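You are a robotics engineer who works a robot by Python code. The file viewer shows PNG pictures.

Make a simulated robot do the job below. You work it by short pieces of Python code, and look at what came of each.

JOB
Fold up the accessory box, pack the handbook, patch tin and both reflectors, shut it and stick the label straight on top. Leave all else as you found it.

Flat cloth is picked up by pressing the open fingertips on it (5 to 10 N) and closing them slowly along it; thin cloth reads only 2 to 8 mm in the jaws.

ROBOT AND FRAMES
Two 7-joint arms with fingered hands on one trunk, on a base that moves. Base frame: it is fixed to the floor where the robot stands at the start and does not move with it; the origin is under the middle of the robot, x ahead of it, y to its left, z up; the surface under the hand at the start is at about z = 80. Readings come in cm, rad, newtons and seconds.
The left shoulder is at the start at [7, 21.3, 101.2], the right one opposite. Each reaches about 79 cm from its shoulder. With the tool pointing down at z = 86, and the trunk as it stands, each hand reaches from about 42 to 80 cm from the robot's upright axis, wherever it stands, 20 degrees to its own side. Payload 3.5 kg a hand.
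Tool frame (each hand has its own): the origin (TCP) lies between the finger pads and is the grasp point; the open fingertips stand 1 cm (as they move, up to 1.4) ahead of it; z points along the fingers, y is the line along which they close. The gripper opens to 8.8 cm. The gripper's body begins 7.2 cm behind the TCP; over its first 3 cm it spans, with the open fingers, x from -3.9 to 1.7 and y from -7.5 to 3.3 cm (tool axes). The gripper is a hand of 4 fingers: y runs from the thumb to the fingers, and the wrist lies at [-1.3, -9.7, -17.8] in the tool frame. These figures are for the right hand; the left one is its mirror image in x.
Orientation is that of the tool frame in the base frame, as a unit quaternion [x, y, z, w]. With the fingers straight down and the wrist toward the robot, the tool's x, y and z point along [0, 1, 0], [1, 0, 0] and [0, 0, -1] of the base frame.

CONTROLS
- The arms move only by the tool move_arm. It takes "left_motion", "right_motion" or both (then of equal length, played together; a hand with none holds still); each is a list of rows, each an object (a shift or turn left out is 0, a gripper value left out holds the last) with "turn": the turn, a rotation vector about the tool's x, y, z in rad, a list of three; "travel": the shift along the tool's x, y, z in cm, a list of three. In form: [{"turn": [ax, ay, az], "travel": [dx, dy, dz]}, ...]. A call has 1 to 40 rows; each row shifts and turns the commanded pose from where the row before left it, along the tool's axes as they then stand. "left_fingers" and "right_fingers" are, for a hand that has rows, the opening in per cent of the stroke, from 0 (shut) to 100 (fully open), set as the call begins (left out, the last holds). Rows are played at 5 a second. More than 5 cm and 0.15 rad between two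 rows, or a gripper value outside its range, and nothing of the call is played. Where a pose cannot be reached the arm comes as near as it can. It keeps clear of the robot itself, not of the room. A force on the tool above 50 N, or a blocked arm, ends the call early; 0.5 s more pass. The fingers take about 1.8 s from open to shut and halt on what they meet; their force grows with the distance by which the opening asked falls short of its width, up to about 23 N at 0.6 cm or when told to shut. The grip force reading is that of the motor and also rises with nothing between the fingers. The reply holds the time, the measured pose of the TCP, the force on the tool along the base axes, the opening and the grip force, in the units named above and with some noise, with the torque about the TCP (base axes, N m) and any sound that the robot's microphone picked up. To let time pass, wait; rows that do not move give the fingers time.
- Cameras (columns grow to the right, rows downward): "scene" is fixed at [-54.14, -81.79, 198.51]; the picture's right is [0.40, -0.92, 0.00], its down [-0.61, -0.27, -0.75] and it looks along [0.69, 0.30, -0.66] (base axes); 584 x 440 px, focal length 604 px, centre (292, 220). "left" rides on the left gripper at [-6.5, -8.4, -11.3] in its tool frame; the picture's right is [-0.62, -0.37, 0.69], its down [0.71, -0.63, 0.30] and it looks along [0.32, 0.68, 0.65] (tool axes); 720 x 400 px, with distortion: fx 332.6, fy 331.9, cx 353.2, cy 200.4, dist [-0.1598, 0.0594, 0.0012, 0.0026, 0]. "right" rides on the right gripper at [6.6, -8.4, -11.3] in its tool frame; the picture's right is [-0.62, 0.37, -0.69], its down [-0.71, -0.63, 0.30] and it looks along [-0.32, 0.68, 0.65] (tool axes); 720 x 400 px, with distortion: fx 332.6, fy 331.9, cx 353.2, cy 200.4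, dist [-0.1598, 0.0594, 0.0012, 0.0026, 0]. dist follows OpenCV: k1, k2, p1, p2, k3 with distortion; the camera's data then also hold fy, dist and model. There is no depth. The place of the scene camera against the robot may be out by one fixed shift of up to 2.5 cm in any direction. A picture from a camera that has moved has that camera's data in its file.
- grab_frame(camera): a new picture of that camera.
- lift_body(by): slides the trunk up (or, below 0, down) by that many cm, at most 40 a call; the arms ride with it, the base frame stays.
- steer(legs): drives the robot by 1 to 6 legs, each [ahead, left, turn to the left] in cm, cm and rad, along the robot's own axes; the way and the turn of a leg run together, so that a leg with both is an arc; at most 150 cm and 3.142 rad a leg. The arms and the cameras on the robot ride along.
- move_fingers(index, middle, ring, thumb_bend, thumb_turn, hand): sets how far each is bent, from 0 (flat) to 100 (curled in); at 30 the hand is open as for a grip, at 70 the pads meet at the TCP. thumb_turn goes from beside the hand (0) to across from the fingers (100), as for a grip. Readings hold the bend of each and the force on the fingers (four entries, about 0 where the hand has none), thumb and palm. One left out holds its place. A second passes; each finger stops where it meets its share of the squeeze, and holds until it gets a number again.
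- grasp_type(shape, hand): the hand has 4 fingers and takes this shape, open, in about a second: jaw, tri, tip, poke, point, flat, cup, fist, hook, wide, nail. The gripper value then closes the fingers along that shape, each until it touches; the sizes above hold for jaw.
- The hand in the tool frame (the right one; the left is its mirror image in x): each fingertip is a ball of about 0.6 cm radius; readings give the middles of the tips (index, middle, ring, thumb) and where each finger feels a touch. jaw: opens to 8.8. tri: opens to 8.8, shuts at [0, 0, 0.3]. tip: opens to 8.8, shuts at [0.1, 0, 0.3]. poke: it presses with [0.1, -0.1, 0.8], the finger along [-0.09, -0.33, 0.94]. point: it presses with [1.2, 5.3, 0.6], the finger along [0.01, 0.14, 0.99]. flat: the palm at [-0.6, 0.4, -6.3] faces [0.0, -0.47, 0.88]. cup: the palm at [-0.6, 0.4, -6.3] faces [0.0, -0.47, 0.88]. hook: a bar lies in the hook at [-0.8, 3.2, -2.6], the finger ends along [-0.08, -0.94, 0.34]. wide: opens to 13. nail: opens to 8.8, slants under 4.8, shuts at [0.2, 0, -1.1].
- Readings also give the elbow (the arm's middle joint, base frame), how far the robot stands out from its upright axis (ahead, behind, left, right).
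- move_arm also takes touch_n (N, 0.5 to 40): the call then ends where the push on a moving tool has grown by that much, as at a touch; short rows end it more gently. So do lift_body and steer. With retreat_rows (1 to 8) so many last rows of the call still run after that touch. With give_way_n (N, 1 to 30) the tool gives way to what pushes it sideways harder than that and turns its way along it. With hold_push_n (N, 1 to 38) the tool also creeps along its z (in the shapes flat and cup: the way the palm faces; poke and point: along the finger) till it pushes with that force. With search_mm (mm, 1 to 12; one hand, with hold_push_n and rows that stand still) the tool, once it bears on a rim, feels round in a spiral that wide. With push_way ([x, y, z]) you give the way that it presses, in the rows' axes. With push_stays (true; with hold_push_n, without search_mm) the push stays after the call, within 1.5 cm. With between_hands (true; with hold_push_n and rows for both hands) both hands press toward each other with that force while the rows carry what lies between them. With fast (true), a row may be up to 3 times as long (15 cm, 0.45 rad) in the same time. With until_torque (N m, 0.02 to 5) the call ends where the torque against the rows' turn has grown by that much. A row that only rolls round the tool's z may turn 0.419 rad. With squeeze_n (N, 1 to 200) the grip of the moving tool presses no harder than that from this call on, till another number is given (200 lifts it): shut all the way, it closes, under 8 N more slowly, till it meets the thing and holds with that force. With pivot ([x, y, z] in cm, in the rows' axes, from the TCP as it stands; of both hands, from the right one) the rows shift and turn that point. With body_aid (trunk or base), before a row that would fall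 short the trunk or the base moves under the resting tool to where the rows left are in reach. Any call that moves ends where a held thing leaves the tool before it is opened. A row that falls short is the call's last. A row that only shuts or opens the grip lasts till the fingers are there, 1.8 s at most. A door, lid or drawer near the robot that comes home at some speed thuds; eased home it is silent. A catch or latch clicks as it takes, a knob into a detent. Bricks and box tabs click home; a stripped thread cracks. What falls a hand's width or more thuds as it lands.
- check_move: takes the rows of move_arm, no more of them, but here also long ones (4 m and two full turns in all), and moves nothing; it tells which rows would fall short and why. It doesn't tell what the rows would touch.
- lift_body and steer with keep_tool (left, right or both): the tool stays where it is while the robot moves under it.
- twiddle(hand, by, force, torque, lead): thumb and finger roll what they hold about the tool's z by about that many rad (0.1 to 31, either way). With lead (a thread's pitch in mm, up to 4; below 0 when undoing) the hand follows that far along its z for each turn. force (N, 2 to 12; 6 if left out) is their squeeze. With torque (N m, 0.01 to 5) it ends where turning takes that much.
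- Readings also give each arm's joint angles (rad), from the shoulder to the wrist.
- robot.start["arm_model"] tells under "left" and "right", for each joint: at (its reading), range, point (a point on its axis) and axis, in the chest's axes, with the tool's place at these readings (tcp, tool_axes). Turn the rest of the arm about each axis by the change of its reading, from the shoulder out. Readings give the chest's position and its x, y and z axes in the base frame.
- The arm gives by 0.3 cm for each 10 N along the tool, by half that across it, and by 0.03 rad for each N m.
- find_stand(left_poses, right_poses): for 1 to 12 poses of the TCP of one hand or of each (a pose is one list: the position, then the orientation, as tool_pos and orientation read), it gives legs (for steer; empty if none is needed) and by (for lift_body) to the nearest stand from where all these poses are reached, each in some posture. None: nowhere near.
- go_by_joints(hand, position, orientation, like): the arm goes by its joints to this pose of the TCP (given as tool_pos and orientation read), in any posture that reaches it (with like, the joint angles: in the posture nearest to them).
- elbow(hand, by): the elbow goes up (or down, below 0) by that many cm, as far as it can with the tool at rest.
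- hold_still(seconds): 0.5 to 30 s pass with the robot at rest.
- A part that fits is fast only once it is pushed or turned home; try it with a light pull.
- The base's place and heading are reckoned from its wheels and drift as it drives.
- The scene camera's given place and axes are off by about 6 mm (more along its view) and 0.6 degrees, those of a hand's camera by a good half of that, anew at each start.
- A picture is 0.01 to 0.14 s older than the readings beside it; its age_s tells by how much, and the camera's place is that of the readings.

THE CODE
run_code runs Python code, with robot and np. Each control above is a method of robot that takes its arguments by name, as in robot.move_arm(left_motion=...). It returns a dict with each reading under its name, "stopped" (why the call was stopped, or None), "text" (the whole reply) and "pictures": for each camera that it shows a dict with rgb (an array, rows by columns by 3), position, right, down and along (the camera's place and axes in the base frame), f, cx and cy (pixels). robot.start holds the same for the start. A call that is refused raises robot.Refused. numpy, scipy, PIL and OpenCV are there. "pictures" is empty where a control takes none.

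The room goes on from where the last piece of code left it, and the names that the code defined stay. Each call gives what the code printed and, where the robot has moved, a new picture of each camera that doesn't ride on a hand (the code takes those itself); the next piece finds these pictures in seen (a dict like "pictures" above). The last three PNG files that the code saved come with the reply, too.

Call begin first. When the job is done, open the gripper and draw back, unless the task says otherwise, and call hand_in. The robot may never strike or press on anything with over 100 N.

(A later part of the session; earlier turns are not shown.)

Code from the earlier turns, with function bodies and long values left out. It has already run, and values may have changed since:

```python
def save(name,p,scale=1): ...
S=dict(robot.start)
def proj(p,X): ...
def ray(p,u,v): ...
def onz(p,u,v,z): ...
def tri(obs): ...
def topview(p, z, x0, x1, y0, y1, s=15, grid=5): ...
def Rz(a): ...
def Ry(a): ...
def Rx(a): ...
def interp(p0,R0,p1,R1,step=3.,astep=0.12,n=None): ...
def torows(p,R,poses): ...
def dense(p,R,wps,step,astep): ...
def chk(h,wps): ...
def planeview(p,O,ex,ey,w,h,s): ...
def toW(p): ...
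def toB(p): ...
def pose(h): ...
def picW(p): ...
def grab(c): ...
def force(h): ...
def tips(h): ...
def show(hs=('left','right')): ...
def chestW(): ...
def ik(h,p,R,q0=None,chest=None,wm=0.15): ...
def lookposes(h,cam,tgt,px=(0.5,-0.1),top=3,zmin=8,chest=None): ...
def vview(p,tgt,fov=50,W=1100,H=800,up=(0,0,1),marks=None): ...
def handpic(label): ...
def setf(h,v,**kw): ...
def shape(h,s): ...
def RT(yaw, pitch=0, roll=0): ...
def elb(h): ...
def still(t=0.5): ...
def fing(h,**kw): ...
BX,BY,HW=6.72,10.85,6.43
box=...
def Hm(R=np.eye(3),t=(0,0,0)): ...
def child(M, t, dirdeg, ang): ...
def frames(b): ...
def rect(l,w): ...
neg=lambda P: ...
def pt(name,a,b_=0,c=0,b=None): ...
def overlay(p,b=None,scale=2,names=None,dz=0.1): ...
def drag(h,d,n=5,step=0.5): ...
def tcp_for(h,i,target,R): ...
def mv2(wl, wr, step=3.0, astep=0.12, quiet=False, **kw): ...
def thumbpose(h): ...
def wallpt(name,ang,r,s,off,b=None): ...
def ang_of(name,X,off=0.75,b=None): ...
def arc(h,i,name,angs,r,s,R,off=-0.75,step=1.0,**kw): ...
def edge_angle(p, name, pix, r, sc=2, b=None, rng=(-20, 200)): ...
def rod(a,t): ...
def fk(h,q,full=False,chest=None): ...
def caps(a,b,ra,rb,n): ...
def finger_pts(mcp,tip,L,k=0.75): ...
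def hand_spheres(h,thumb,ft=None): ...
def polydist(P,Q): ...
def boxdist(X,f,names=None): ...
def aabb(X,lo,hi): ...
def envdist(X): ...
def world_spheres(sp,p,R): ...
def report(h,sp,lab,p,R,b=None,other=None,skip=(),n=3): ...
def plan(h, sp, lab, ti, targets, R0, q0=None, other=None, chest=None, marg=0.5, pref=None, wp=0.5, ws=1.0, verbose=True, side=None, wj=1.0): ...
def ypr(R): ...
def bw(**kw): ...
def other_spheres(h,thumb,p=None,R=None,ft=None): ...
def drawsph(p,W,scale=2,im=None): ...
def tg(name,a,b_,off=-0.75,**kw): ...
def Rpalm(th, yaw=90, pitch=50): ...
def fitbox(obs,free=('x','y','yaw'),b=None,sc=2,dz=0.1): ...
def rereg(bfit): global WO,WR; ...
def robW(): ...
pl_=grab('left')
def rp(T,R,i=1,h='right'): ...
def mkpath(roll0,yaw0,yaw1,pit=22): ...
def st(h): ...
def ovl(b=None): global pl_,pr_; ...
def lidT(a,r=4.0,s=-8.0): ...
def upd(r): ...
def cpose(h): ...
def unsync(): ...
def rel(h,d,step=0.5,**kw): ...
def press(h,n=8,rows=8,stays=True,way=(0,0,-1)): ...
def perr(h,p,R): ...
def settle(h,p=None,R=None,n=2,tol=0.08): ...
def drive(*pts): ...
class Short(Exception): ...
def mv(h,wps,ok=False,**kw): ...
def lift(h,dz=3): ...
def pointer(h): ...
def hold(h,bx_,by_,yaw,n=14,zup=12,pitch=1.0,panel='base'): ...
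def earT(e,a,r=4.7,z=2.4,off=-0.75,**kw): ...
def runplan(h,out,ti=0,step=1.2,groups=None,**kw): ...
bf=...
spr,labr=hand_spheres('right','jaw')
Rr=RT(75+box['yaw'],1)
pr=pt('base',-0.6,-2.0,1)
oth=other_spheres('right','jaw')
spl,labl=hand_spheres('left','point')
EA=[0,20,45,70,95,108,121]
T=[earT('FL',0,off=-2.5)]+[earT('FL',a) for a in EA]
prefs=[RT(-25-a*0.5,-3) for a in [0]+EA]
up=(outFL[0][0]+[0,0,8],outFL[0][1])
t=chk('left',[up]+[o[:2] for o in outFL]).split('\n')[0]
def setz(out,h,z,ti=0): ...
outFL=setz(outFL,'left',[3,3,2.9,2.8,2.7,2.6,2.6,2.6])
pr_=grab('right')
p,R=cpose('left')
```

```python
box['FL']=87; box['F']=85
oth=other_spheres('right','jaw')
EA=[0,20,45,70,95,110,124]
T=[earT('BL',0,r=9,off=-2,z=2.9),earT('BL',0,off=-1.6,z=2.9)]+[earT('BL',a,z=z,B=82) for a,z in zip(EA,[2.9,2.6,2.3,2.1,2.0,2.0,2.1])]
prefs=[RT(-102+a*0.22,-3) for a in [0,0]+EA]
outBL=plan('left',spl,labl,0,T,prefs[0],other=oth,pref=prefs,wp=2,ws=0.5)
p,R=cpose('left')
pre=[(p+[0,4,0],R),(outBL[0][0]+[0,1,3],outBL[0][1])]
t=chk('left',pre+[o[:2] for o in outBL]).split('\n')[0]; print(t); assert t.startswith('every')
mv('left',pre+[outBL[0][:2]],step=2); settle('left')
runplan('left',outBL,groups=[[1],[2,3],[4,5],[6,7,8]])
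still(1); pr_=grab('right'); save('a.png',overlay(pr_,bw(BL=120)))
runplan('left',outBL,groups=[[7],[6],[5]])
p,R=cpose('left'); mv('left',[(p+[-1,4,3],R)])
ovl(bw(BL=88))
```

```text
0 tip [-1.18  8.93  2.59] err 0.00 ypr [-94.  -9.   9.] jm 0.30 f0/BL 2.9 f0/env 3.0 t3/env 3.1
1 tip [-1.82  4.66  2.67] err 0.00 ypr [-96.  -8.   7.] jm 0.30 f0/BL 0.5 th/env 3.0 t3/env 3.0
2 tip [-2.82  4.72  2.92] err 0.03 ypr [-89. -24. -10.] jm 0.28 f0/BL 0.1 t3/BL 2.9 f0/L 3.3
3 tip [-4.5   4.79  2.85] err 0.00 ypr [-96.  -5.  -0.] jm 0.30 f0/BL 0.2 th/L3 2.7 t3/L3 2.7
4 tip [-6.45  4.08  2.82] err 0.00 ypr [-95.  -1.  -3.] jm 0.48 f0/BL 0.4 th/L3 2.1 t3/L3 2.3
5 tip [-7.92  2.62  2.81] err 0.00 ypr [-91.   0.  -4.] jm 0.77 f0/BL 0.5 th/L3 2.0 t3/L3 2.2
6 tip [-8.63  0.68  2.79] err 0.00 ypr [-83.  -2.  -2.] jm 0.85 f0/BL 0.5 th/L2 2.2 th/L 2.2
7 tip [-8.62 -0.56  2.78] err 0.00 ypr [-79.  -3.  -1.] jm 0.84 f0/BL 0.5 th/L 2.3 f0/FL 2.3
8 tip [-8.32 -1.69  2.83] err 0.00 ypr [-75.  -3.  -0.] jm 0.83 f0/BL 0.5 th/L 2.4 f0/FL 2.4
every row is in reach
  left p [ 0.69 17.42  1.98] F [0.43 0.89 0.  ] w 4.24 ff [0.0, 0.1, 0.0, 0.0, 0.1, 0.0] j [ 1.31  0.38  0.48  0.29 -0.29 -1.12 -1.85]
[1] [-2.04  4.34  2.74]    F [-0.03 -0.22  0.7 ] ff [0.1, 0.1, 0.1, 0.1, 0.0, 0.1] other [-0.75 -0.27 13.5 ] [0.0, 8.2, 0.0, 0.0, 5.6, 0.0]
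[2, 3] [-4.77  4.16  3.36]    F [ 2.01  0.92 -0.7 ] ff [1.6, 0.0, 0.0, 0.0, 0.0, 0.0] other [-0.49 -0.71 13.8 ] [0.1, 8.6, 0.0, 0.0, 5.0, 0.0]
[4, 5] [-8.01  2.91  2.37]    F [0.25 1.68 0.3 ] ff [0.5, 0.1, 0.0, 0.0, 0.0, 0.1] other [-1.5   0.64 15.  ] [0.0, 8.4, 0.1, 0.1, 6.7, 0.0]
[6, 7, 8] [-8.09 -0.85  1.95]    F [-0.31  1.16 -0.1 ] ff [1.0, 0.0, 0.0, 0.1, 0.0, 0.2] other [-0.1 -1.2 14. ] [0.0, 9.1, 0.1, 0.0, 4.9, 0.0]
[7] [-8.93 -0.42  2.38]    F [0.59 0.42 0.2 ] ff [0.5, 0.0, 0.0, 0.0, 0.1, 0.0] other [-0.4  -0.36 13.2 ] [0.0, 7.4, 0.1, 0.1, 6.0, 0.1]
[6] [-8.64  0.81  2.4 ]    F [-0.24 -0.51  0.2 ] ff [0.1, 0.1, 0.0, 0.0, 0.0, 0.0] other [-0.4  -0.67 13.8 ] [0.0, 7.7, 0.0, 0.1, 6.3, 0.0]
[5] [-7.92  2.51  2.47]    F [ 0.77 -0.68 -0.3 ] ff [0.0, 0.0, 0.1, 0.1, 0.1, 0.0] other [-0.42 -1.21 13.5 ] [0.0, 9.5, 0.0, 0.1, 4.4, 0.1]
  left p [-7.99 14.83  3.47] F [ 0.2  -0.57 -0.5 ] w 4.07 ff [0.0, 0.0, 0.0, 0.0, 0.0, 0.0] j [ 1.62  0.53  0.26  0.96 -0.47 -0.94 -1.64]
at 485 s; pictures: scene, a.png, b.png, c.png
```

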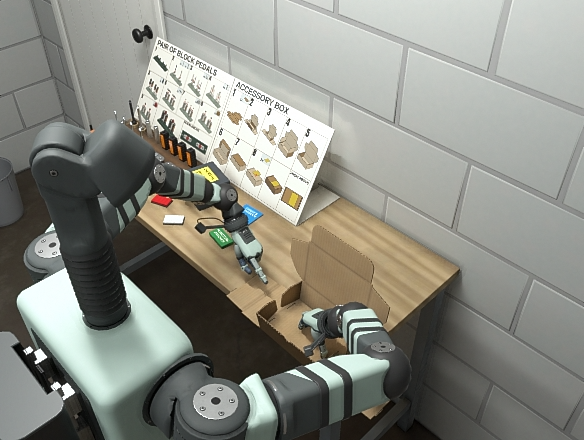

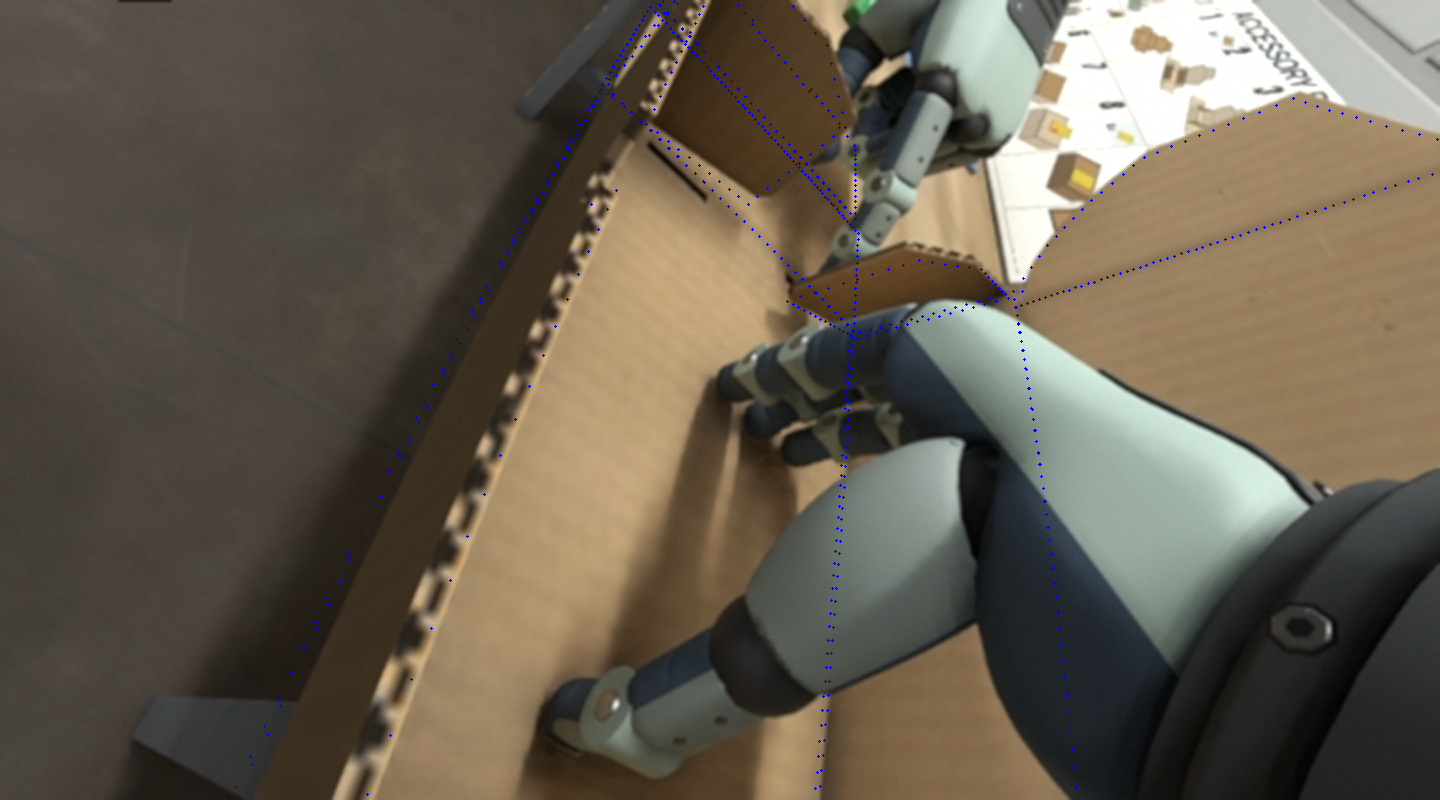

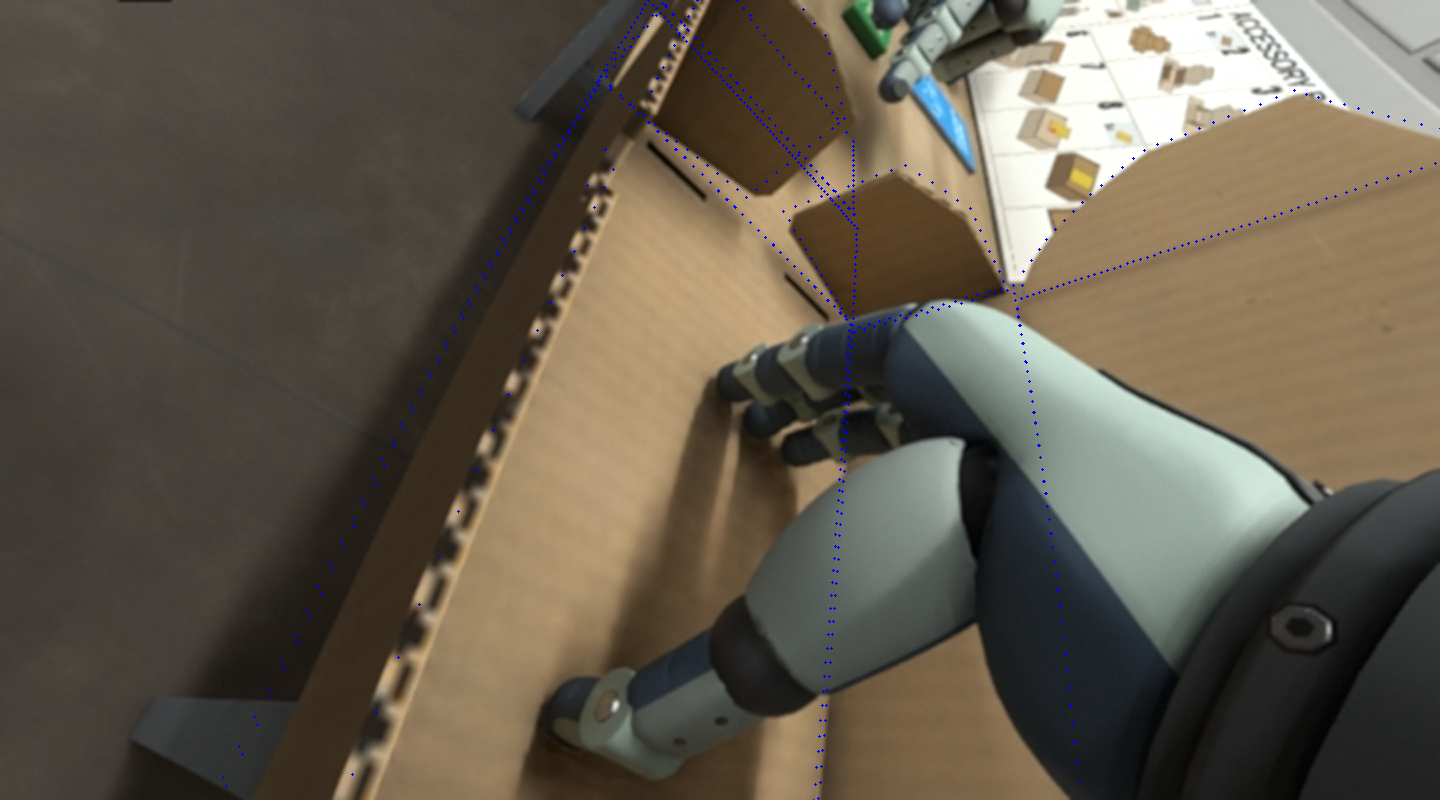

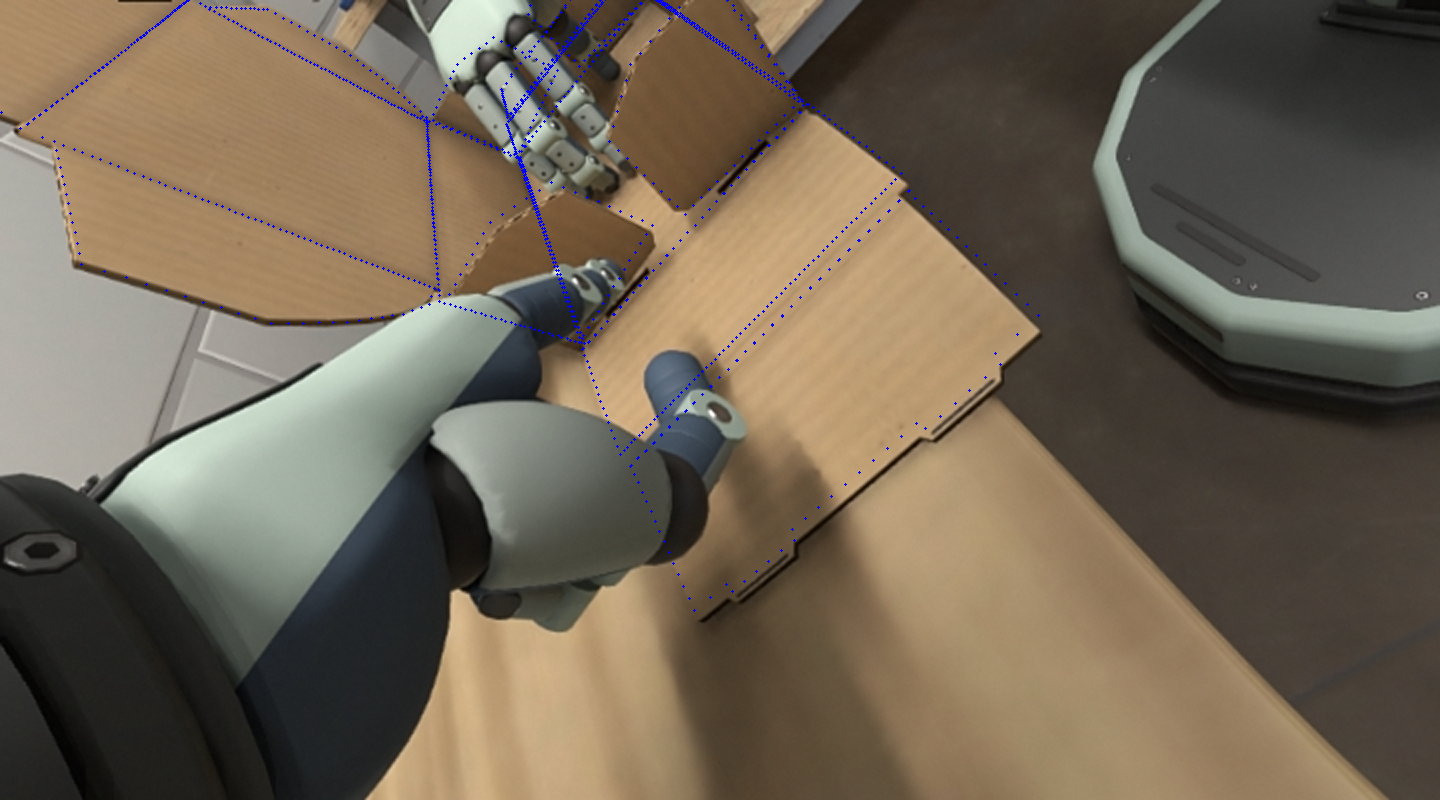

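```python
box['BL']=92; box['B']=79; box['lid']=3
print('table edge',onz(pl_,1000/2,398/2,0),onz(pl_,1388/2,795/2,0),'L corner',onz(pl_,906/2,187/2,0.25),pt('L',6.4,6.75),'L3 corner',onz(pl_,1040/2,331/2,0.25),pt('L3',6.2,6.15))
lift('right',2); setf('right',75)
spr,labr=hand_spheres('right','auto')
Rr=RT(78+box['yaw'],1); pr=pt('base',-0.6,-4.0,1)
print(report('right',spr,labr,pr,Rr,skip=('t0','t1','t2','t3','f0','f1','f2'),n=5))
hold('right',-0.6,-4.0,78,n=18,zup=3)
oth=other_spheres('right','auto')
LA=[0,12,25,40,55,70,86]
T=[tg('L',5.3,10,-1.6),tg('L',5.3,5.5,-1.5)]+[tg('L',5.3,5.5 if a<20 else 4.8,L=a) for a in LA]
prefs=[RT(-40-a*0.2,45-a*0.45) for a in [0,0]+LA]
outL=plan('left',spl,labl,0,T,prefs[0],other=oth,pref=prefs,wp=2,ws=0.5)
p,R=cpose('left')
pre=[(p+[-8,3,3],RT(-55,5)),(outL[0][0]+[0,0,8],outL[0][1])]
print(chk('left',pre+[o[:2] for o in outL]).split('\n')[0])
```

```text
table edge [-14.25  15.28   0.  ] [-13.84  24.68   0.  ] L corner [-17.03   8.17   0.25] [-17.3    7.54   0.15] L3 corner [-16.03  14.87   0.25] [-16.3   14.5    0.15]
th/base 0.6 th/env 0.9 th/FR 1.7 th/R 2.5 th/BR 3.1
  right p [-12.64 -14.25   1.24] F [-4.58 -3.53 17.6 ] w 6.48 ff [0.1, 9.6, 0.1, 0.0, 8.2, 0.0] j [ 1.4   0.4   1.14  1.38  0.43 -0.16 -1.9 ]
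0 tip [-20.61   6.63  -1.45] err 0.00 ypr [-40.  45.  -0.] jm 0.49 f0/L 3.5 f0/L2 3.8 f0/L3 3.9
1 tip [-16.11   6.38  -1.35] err 0.00 ypr [-40.  45.   0.] jm 0.58 f0/L 0.5 f0/L2 0.5 f0/L3 0.7
2 tip [-16.11   6.38  -0.6 ] err 0.05 ypr [-28.  57.  -8.] jm 0.36 f0/L -0.0 f0/L2 0.1 f0/L3 0.6
3 tip [-16.11   6.42   0.52] err 0.01 ypr [-42.  54.  -3.] jm 0.39 f0/L 0.1 f0/L2 0.2 f0/L3 0.5
4 tip [-15.42   6.16   1.71] err 0.00 ypr [-47.  49.  -1.] jm 0.50 f0/L 0.2 f0/L2 0.2 f0/L3 0.6
5 tip [-15.46   5.58   2.98] err 0.00 ypr [-49.  41.  -1.] jm 0.70 f0/L 0.3 f0/L2 0.3 f0/L3 0.7
6 tip [-15.51   4.69   4.06] err 0.00 ypr [-51.  30.  -0.] jm 0.87 f0/L 0.3 f0/L2 0.4 f0/L3 0.8
7 tip [-15.57   3.56   4.87] err 0.00 ypr [-53.  18.   0.] jm 0.68 f0/L 0.4 f0/L2 0.4 f0/L3 0.8
8 tip [-15.65   2.16   5.38] err 0.00 ypr [-57.   8.   0.] jm 0.61 f0/L 0.5 f0/L2 0.6 f0/L3 0.9
every row is in reach
at 493 s; pictures: scene
```

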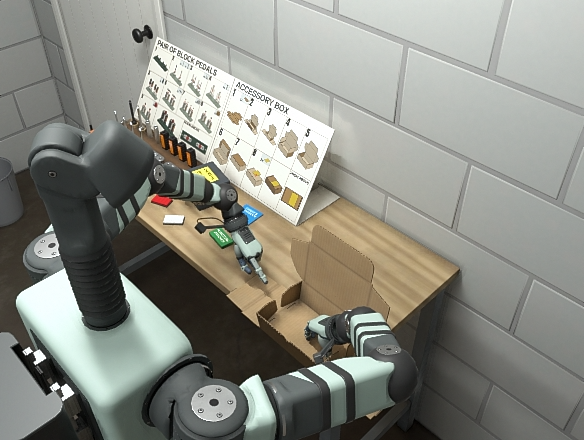

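```python
outL[2]=(tcp_for('left',0,T[2][0],RT(-40,52)),RT(-40,52),None)
mv('left',pre+[outL[0][:2]],step=2); settle('left')
runplan('left',outL,groups=[[1],[2,3],[4,5]])
save('a.png',overlay(grab('left'),bw(L=38)))
runplan('left',outL,groups=[[6,7]])
ovl(bw(L=68))
```

```text
left p [-23.33  10.56  -8.73] F [-0.32 -0.01  0.1 ] w 4.07 ff [0.1, 0.0, 0.1, 0.1, 0.1, 0.1] j [ 0.45  0.76  1.03  1.05 -1.33 -0.22 -1.8 ]
[1] [-15.94   6.24  -1.68]    F [-0.09 -0.35 -0.2 ] ff [0.1, 0.0, 0.0, 0.0, 0.0, 0.0] other [-2.55 -2.07 17.4 ] [0.1, 10.3, 0.1, 0.0, 7.8, 0.0]
[2, 3] [-16.16   6.4    0.34]    F [ 0.84  0.93 -2.1 ] ff [1.6, 0.0, 0.0, 0.2, 0.0, 0.0] other [ 0.55 -0.65 16.  ] [1.4, 3.3, 0.1, 0.1, 11.8, 0.0]
[4, 5] [-15.29   5.73   1.67]    F [ 0.73  1.53 -1.8 ] ff [2.7, 0.1, 0.1, 0.0, 0.0, 0.1] other [-0.75 -0.27 19.  ] [1.2, 7.3, 0.0, 0.0, 10.3, 0.0]
[6, 7] [-15.85   3.27   5.18]    F [ 0.92  1.6  -0.3 ] ff [1.9, 0.0, 0.1, 0.0, 0.0, 0.0] other [-2.04 -0.83 17.5 ] [2.1, 7.7, 0.0, 0.0, 8.4, 0.0]
at 503 s; pictures: scene, a.png, b.png, c.png
```

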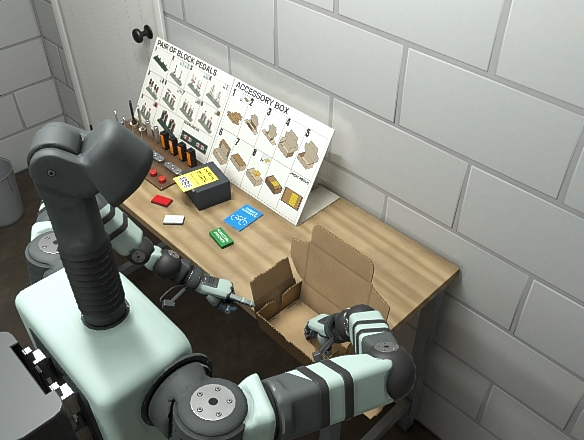

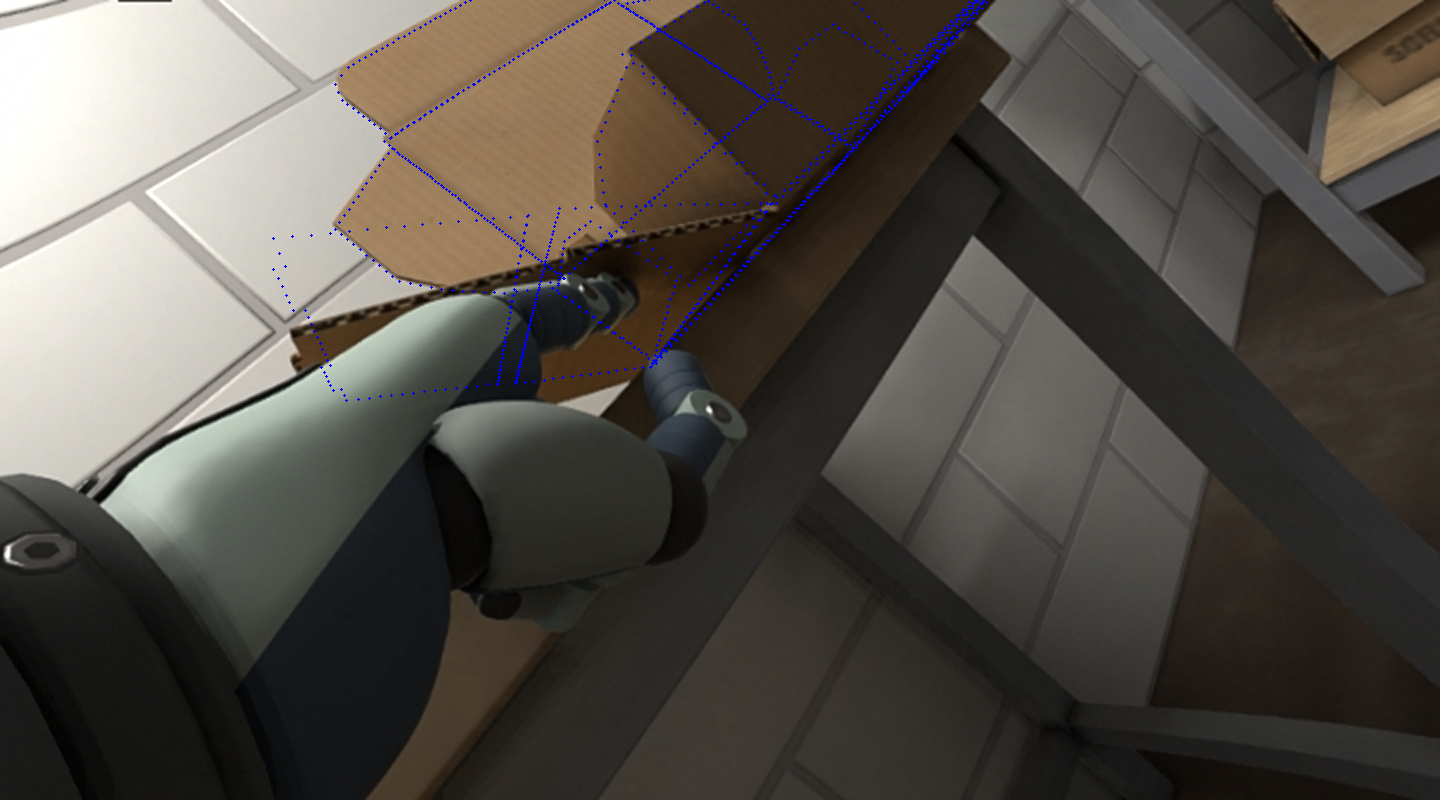

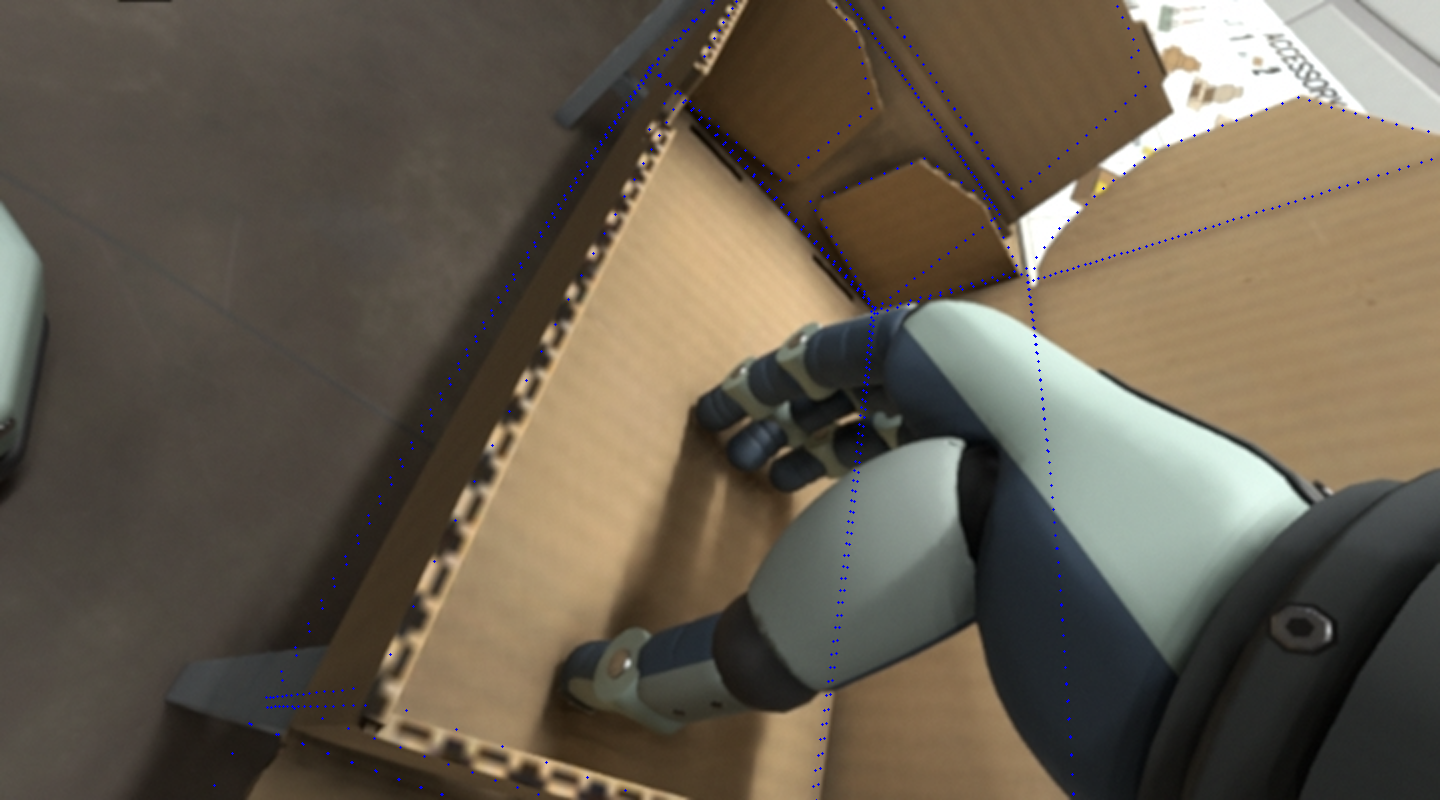

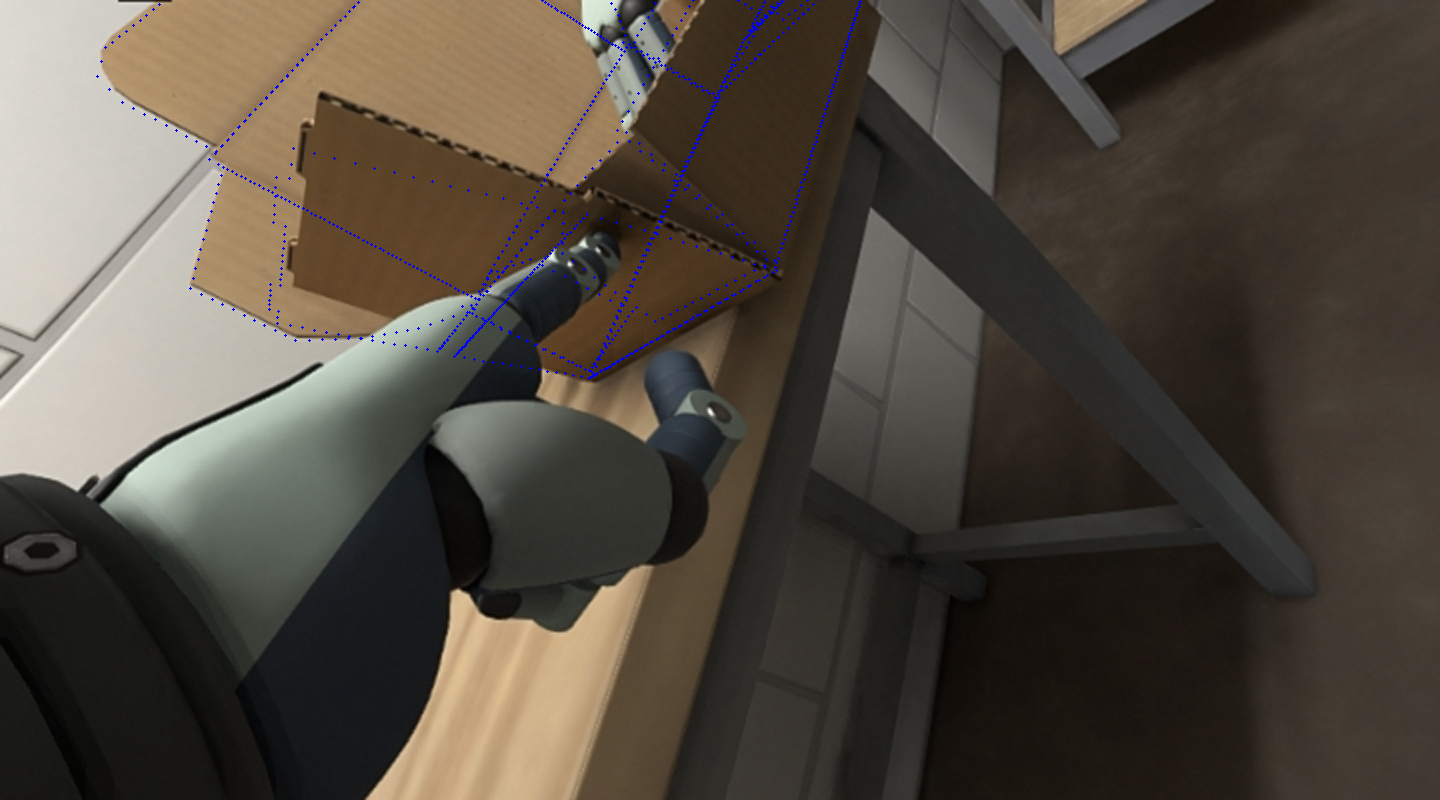

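```python
runplan('left',outL,groups=[[8]]); still(1.5)
save('a.png',overlay(grab('left'),bw(L=88)))
runplan('left',outL,groups=[[7],[6],[5]])
p,R=cpose('left'); mv('left',[(p+[-4,3,0],R),(p+[-4,10,10],RT(-60,15))],step=2)
shape('left','jaw'); still(0.8)
FT={}
for v in(100,85,70,60,50,40,30,20,10,5):
    setf('left',v); still(0.5); FT[v]=np.array(S['left_fingertips']); print(v,S['left_width'],FT[v].tolist())
setf('left',70)
ovl(bw(L=57))
```

```text
[8] [-15.68   2.54   4.75]    F [0.31 2.12 0.5 ] ff [1.5, 0.0, 0.0, 0.1, 0.0, 0.1] other [-1.54 -0.76 18.4 ] [1.9, 7.9, 0.0, 0.1, 8.1, 0.0]
[7] [-15.75   3.36   4.78]    F [-0.21  0.88  0.2 ] ff [0.7, 0.0, 0.1, 0.1, 0.1, 0.0] other [-1.12  0.45 18.4 ] [1.4, 7.2, 0.1, 0.1, 9.3, 0.0]
[6] [-15.7    4.49   4.27]    F [ 0.53  0.29 -0.2 ] ff [0.1, 0.1, 0.1, 0.0, 0.1, 0.0] other [-0.94 -0.33 18.7 ] [1.4, 6.9, 0.0, 0.1, 10.5, 0.1]
[5] [-15.57   5.67   2.81]    F [-0.51  0.24  0.6 ] ff [0.1, 0.1, 0.0, 0.0, 0.1, 0.1] other [-1.15 -0.94 18.1 ] [1.5, 7.3, 0.1, 0.0, 9.6, 0.1]
  left p [-21.81  19.66   6.05] F [-0.5  -0.07 -0.5 ] w 4.03 ff [0.0, 0.0, 0.1, 0.0, 0.1, 0.0] j [ 1.89  1.48  0.53  1.85  0.14 -0.41 -2.17]
100 8.73 [[-0.52, 4.95, 0.15], [0.88, 4.86, 0.31], [2.35, 4.98, 0.02], [0.03, -5.04, 0.08]]
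85 7.42 [[-0.58, 4.34, 0.28], [0.85, 4.44, 0.24], [2.27, 4.42, 0.04], [-0.03, -4.37, 0.25]]
70 6.33 [[-0.44, 3.72, 0.42], [0.89, 3.69, 0.34], [2.34, 3.68, -0.01], [0.04, -3.71, 0.29]]
60 5.39 [[-0.56, 3.19, 0.42], [0.87, 3.17, 0.36], [2.4, 3.31, 0.0], [0.01, -3.3, 0.31]]
50 4.33 [[-0.58, 2.82, 0.37], [0.92, 2.86, 0.26], [2.27, 2.82, 0.08], [-0.12, -2.76, 0.18]]
40 3.51 [[-0.5, 2.27, 0.27], [0.84, 2.47, 0.32], [2.26, 2.41, 0.01], [0.03, -2.38, 0.16]]
30 2.66 [[-0.53, 1.92, 0.29], [0.94, 1.91, 0.29], [2.38, 1.91, -0.08], [0.03, -1.94, 0.26]]
20 1.88 [[-0.51, 1.47, 0.36], [0.86, 1.53, 0.41], [2.22, 1.47, 0.03], [-0.02, -1.61, 0.21]]
10 0.68 [[-0.59, 1.0, 0.42], [0.95, 0.98, 0.34], [2.26, 1.03, 0.01], [0.02, -0.99, 0.32]]
5 0.29 [[-0.49, 0.77, 0.29], [0.96, 0.76, 0.39], [2.35, 0.97, -0.02], [0.01, -0.86, 0.25]]
at 530 s; pictures: scene, a.png, b.png, c.png
```

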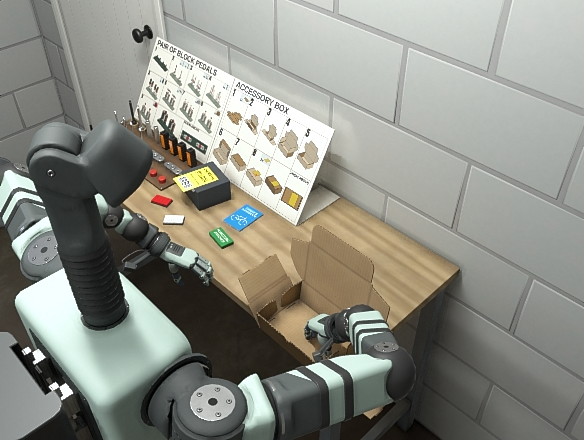

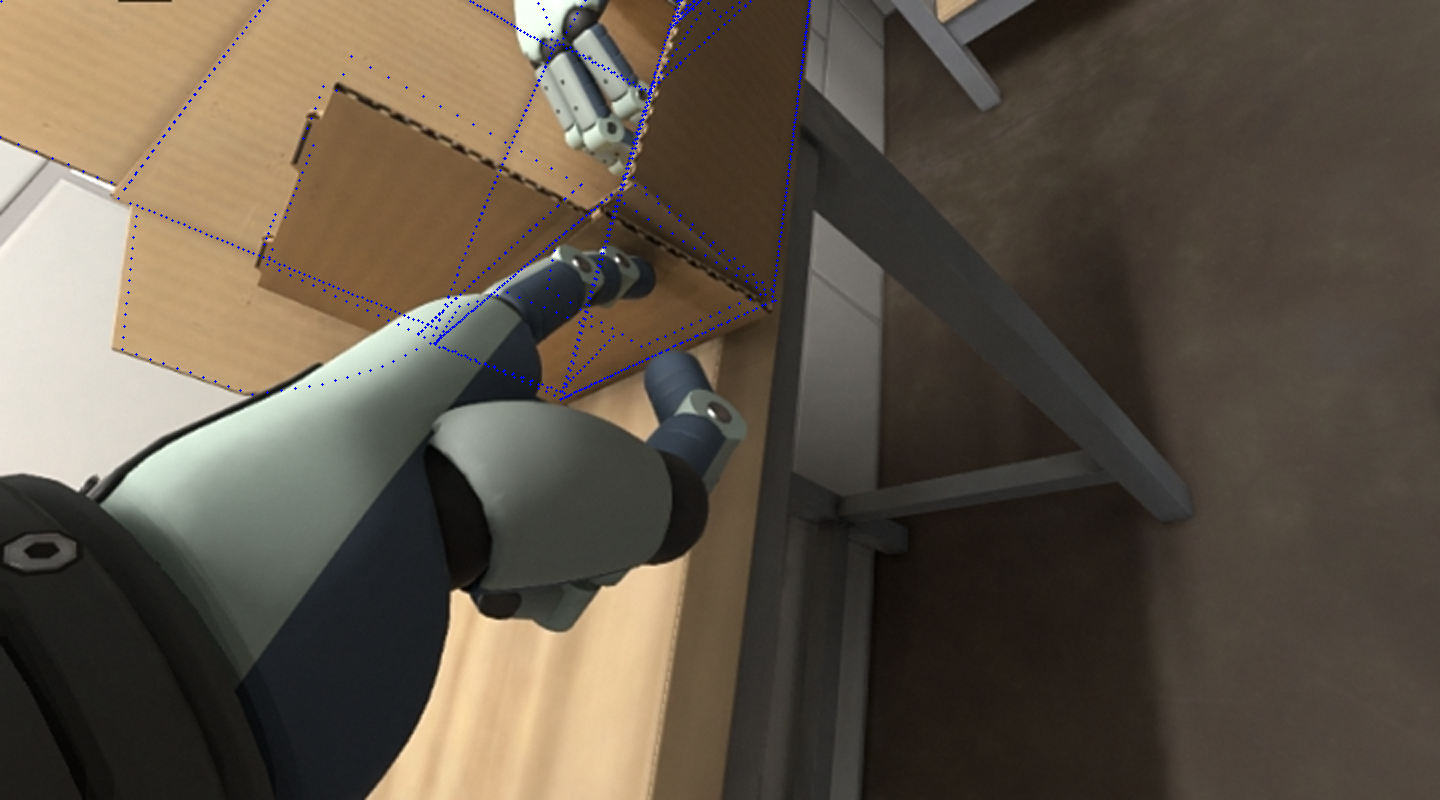

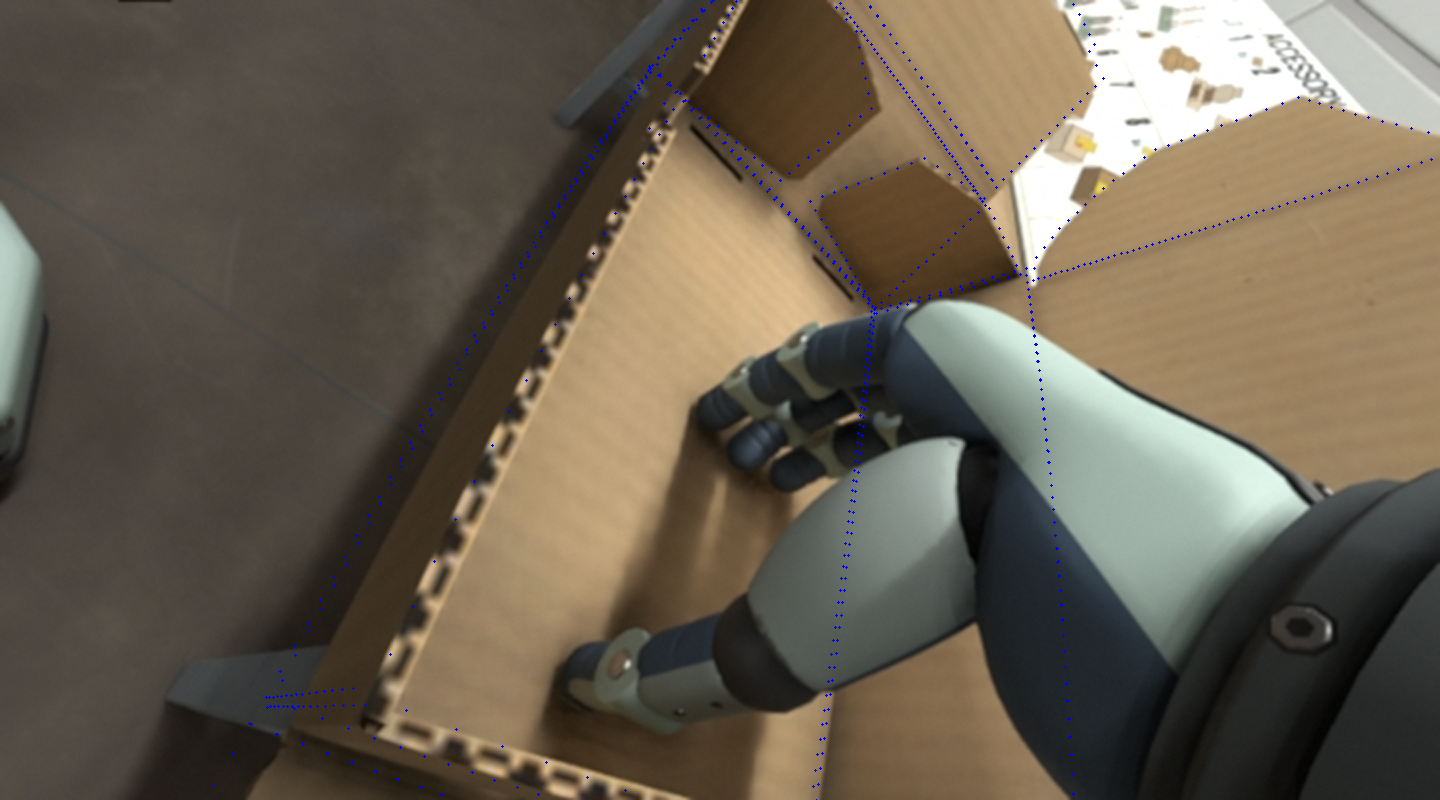

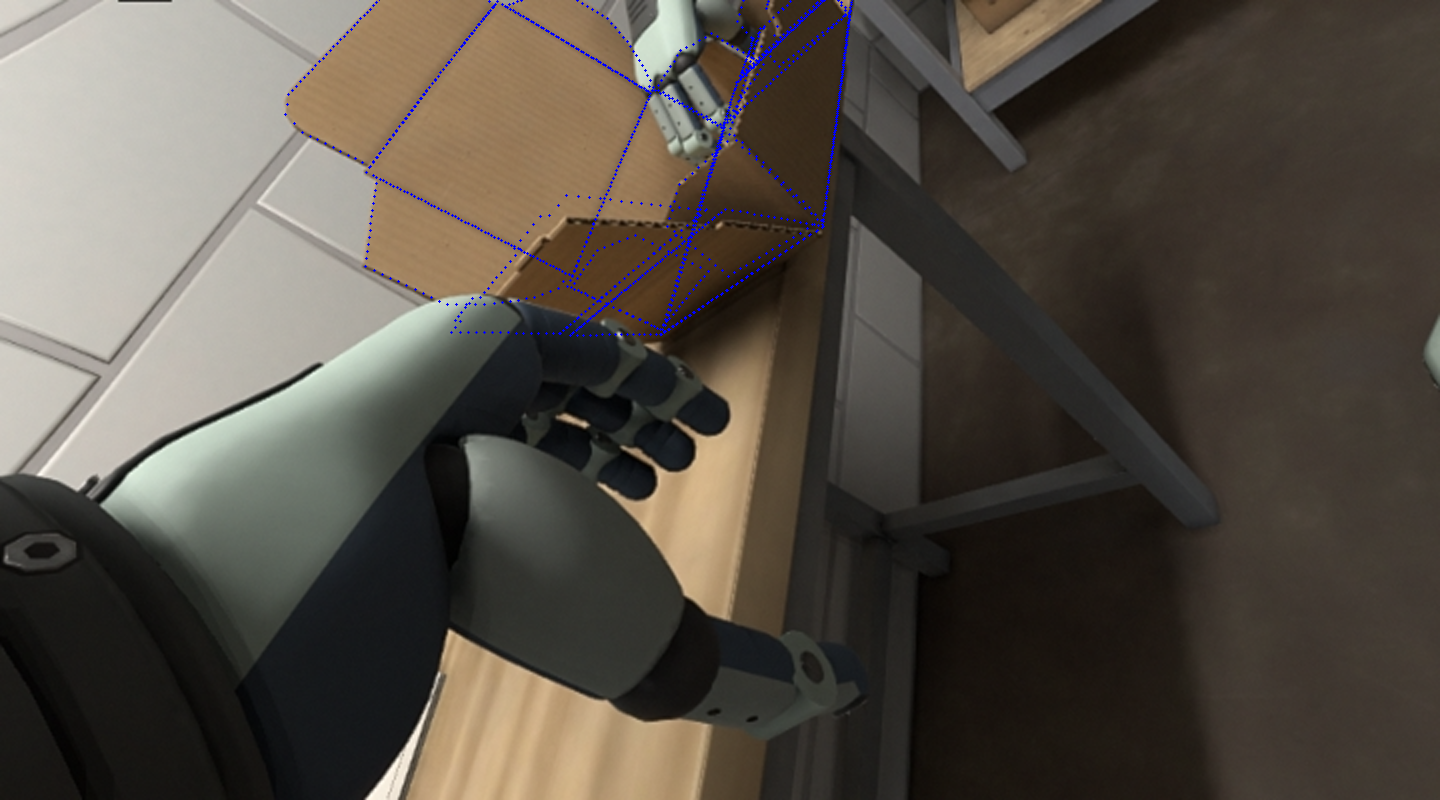

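```python
box['L']=52
def ftof(h,v):
    ks=sorted(FT); a=np.array([[np.interp(v,ks,[FT[k][i][j] for k in ks]) for j in range(3)] for i in range(4)])
    if h=='right': a=a*[-1,1,1]
    return a
def sidestate(s,al,ph): return bw(**{s:al,s+'2':ph/2,s+'3':ph/2})
def rollpose(h,al,ph,v=None,pitch=None,zt=None,r=4.3,off=-0.75,ut=-0.8):
    s='L' if h=='left' else 'R'; sg=1 if h=='left' else -1
    b=sidestate(s,al,ph); F=pt(s+'3',r,0,off,b)
    if zt is not None:
        Tt=pt('base',0,sg*(BY-ut),zt-0.15); d=F-Tt
        pitch=np.degrees(np.arctan2(d[2],np.hypot(d[0],d[1]))); v=(np.linalg.norm(d)/2-0.58)/0.0445
    R=RT(-90*sg+box['yaw'],pitch); return F-R@ftof(h,v)[1],R,float(v),b
def rollplan(h,a0):
    return [rollpose(h,a0,0,60,38,off=-3),rollpose(h,a0,0,60,38,off=-1.2),rollpose(h,70,8,60,36),rollpose(h,88,14,60,34),rollpose(h,90,40,60,32),rollpose(h,90,65,60,30),
      rollpose(h,90,90,zt=4.8),rollpose(h,90,110,zt=4.6),rollpose(h,90,130,zt=4.0),rollpose(h,90,150,zt=3.3),rollpose(h,90,165,zt=2.8),rollpose(h,90,180,zt=2.4)]
RP=rollplan('left',52); oth=other_spheres('right','auto')
for p,R,v,b in RP:
    sp_,lb_=hand_spheres('left','auto',ftof('left',v)); print(p,ypr(R),round(v),report('left',sp_,lb_,p,R,b,oth,skip=('t0','t1','t2'),n=4))
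pre=[(RP[0][0]+[-6,4,3],RP[0][1])]
print(chk('left',pre+[o[:2] for o in RP]).split('\n')[0])
```

```text
[-11.1   12.96   5.7 ] [-93.  38.   0.] 60 f1/L3 1.0 f2/L3 1.4 f0/L3 1.8 t3/env 2.8
[-11.18  11.55   6.81] [-93.  38.   0.] 60 f1/L3 -0.7 f2/L3 -0.2 f0/L3 -0.0 t3/env 3.9
[-11.4    7.62   9.41] [-93.  36.   0.] 60 f1/L3 -0.4 f2/L3 -0.1 f0/L3 0.1 f1/L2 4.5
[-11.63   3.64  10.23] [-93.  34.   0.] 60 f1/L3 -0.0 f0/L3 0.4 f2/L3 0.5 t3/L2 4.5
[-11.77   1.24   9.7 ] [-93.  32.   0.] 60 f1/L3 0.4 f0/L3 0.8 f2/L3 1.0 t3/L2 2.5
[-11.85  -0.26   8.45] [-93.  30.   0.] 60 f1/L3 0.8 t3/L 0.9 t3/L2 0.9 f0/L3 1.0
[-11.9   -1.1    6.68] [-93.  28.   0.] 59 t3/FL 0.0 t3/L 0.1 th/FL 0.5 th/L 0.5
[-11.93  -1.17   5.71] [-93.  16.   0.] 54 t3/FL 0.0 t3/L 0.1 th/FL 0.4 th/L 0.4
[-11.92  -0.92   4.62] [-93.   8.   0.] 47 t3/FL 0.1 t3/L 0.1 th/FL 0.4 th/L 0.4
[-11.87  -0.49   3.66] [-93.   1.   0.] 36 t3/FL 0.1 t3/L 0.1 th/FL 0.5 th/L 0.5
[-11.88  -0.08   3.09] [-93.  -2.   0.] 26 t3/FL 0.1 t3/L 0.1 th/FL 0.5 th/L 0.5
[-11.86   0.42   2.69] [-93.  -4.   0.] 13 t3/FL 0.0 t3/L 0.1 f0/L3 0.5 th/FL 0.5
every row is in reach
at 530 s; pictures: scene
```

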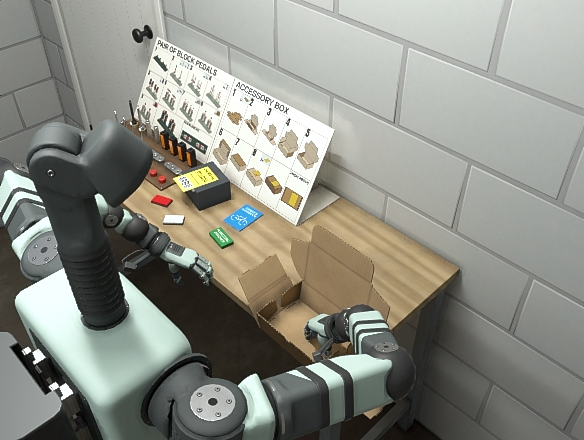

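```python
mv('left',pre+[RP[0][:2]],step=2,fingers=60); settle('left'); print(elb('left'))
def roll(h,RP,idx,step=0.8):
    for i in idx:
        p,R,v,b=RP[i]; mv(h,[(p,R)],step=step,astep=0.06,fingers=float(np.clip(v,0,100)),quiet=True)
        M=np.linalg.inv(frames(box)['base']); tt=(np.c_[tips(h),np.ones(4)]@M.T)[:,:3]
        print(i,'mid',tt[1],'thumb',tt[3],'w',S[h+'_width'],end=''); st(h)
roll('left',RP,[1,2,3])
save('a.png',overlay(grab('left'),RP[3][3]))
roll('left',RP,[4,5])
ovl(RP[5][3])
```

```text
left p [-11.06  12.96   5.4 ] F [0.34 0.23 0.8 ] w 5.35 ff [0.0, 0.0, 0.0, 0.0, 0.0, 0.0] j [ 1.06  0.74  1.26  0.68 -0.34 -1.49 -1.93]
[-32.82  27.95  29.79]
1 mid [ 0.07 18.99  8.28] thumb [-0.79 24.05  4.28] w 5.35   F [-0.57 -0.2  -0.1 ] ff [0.0, 0.0, 0.1, 0.0, 0.1, 0.0] other [-1.35 -0.69 17.8 ] [0.9, 7.5, 0.1, 0.1, 9.6, 0.0]
2 mid [ 0.06 14.94 10.78] thumb [-0.8  20.14  6.97] w 5.31   F [0.34 0.23 0.5 ] ff [0.1, 0.5, 0.0, 0.0, 0.0, 0.0] other [-1.36  0.26 19.1 ] [0.8, 7.4, 0.0, 0.0, 9.8, 0.1]
3 mid [ 0.05 10.74 11.6 ] thumb [-0.83 16.08  7.97] w 5.3   F [0.63 0.33 0.1 ] ff [0.0, 0.7, 0.0, 0.0, 0.1, 0.0] other [-0.62 -0.64 17.9 ] [1.0, 7.9, 0.0, 0.0, 9.0, 0.0]
4 mid [-0.19  8.34 10.88] thumb [-1.07 13.79  7.42] w 5.26   F [0.03 2.02 0.5 ] ff [2.0, 0.1, 0.1, 0.0, 0.0, 0.0] other [-0.45 -1.12 17.9 ] [1.2, 8.0, 0.1, 0.0, 8.7, 0.0]
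5 mid [-0.12  6.79  9.63] thumb [-1.   12.29  6.37] w 5.43   F [-0.32  1.8   0.5 ] ff [0.0, 2.3, 0.1, 0.1, 0.1, 0.1] other [-0.17  0.47 18.6 ] [1.1, 8.0, 0.0, 0.0, 8.8, 0.1]
at 540 s; pictures: scene, a.png, b.png, c.png
```

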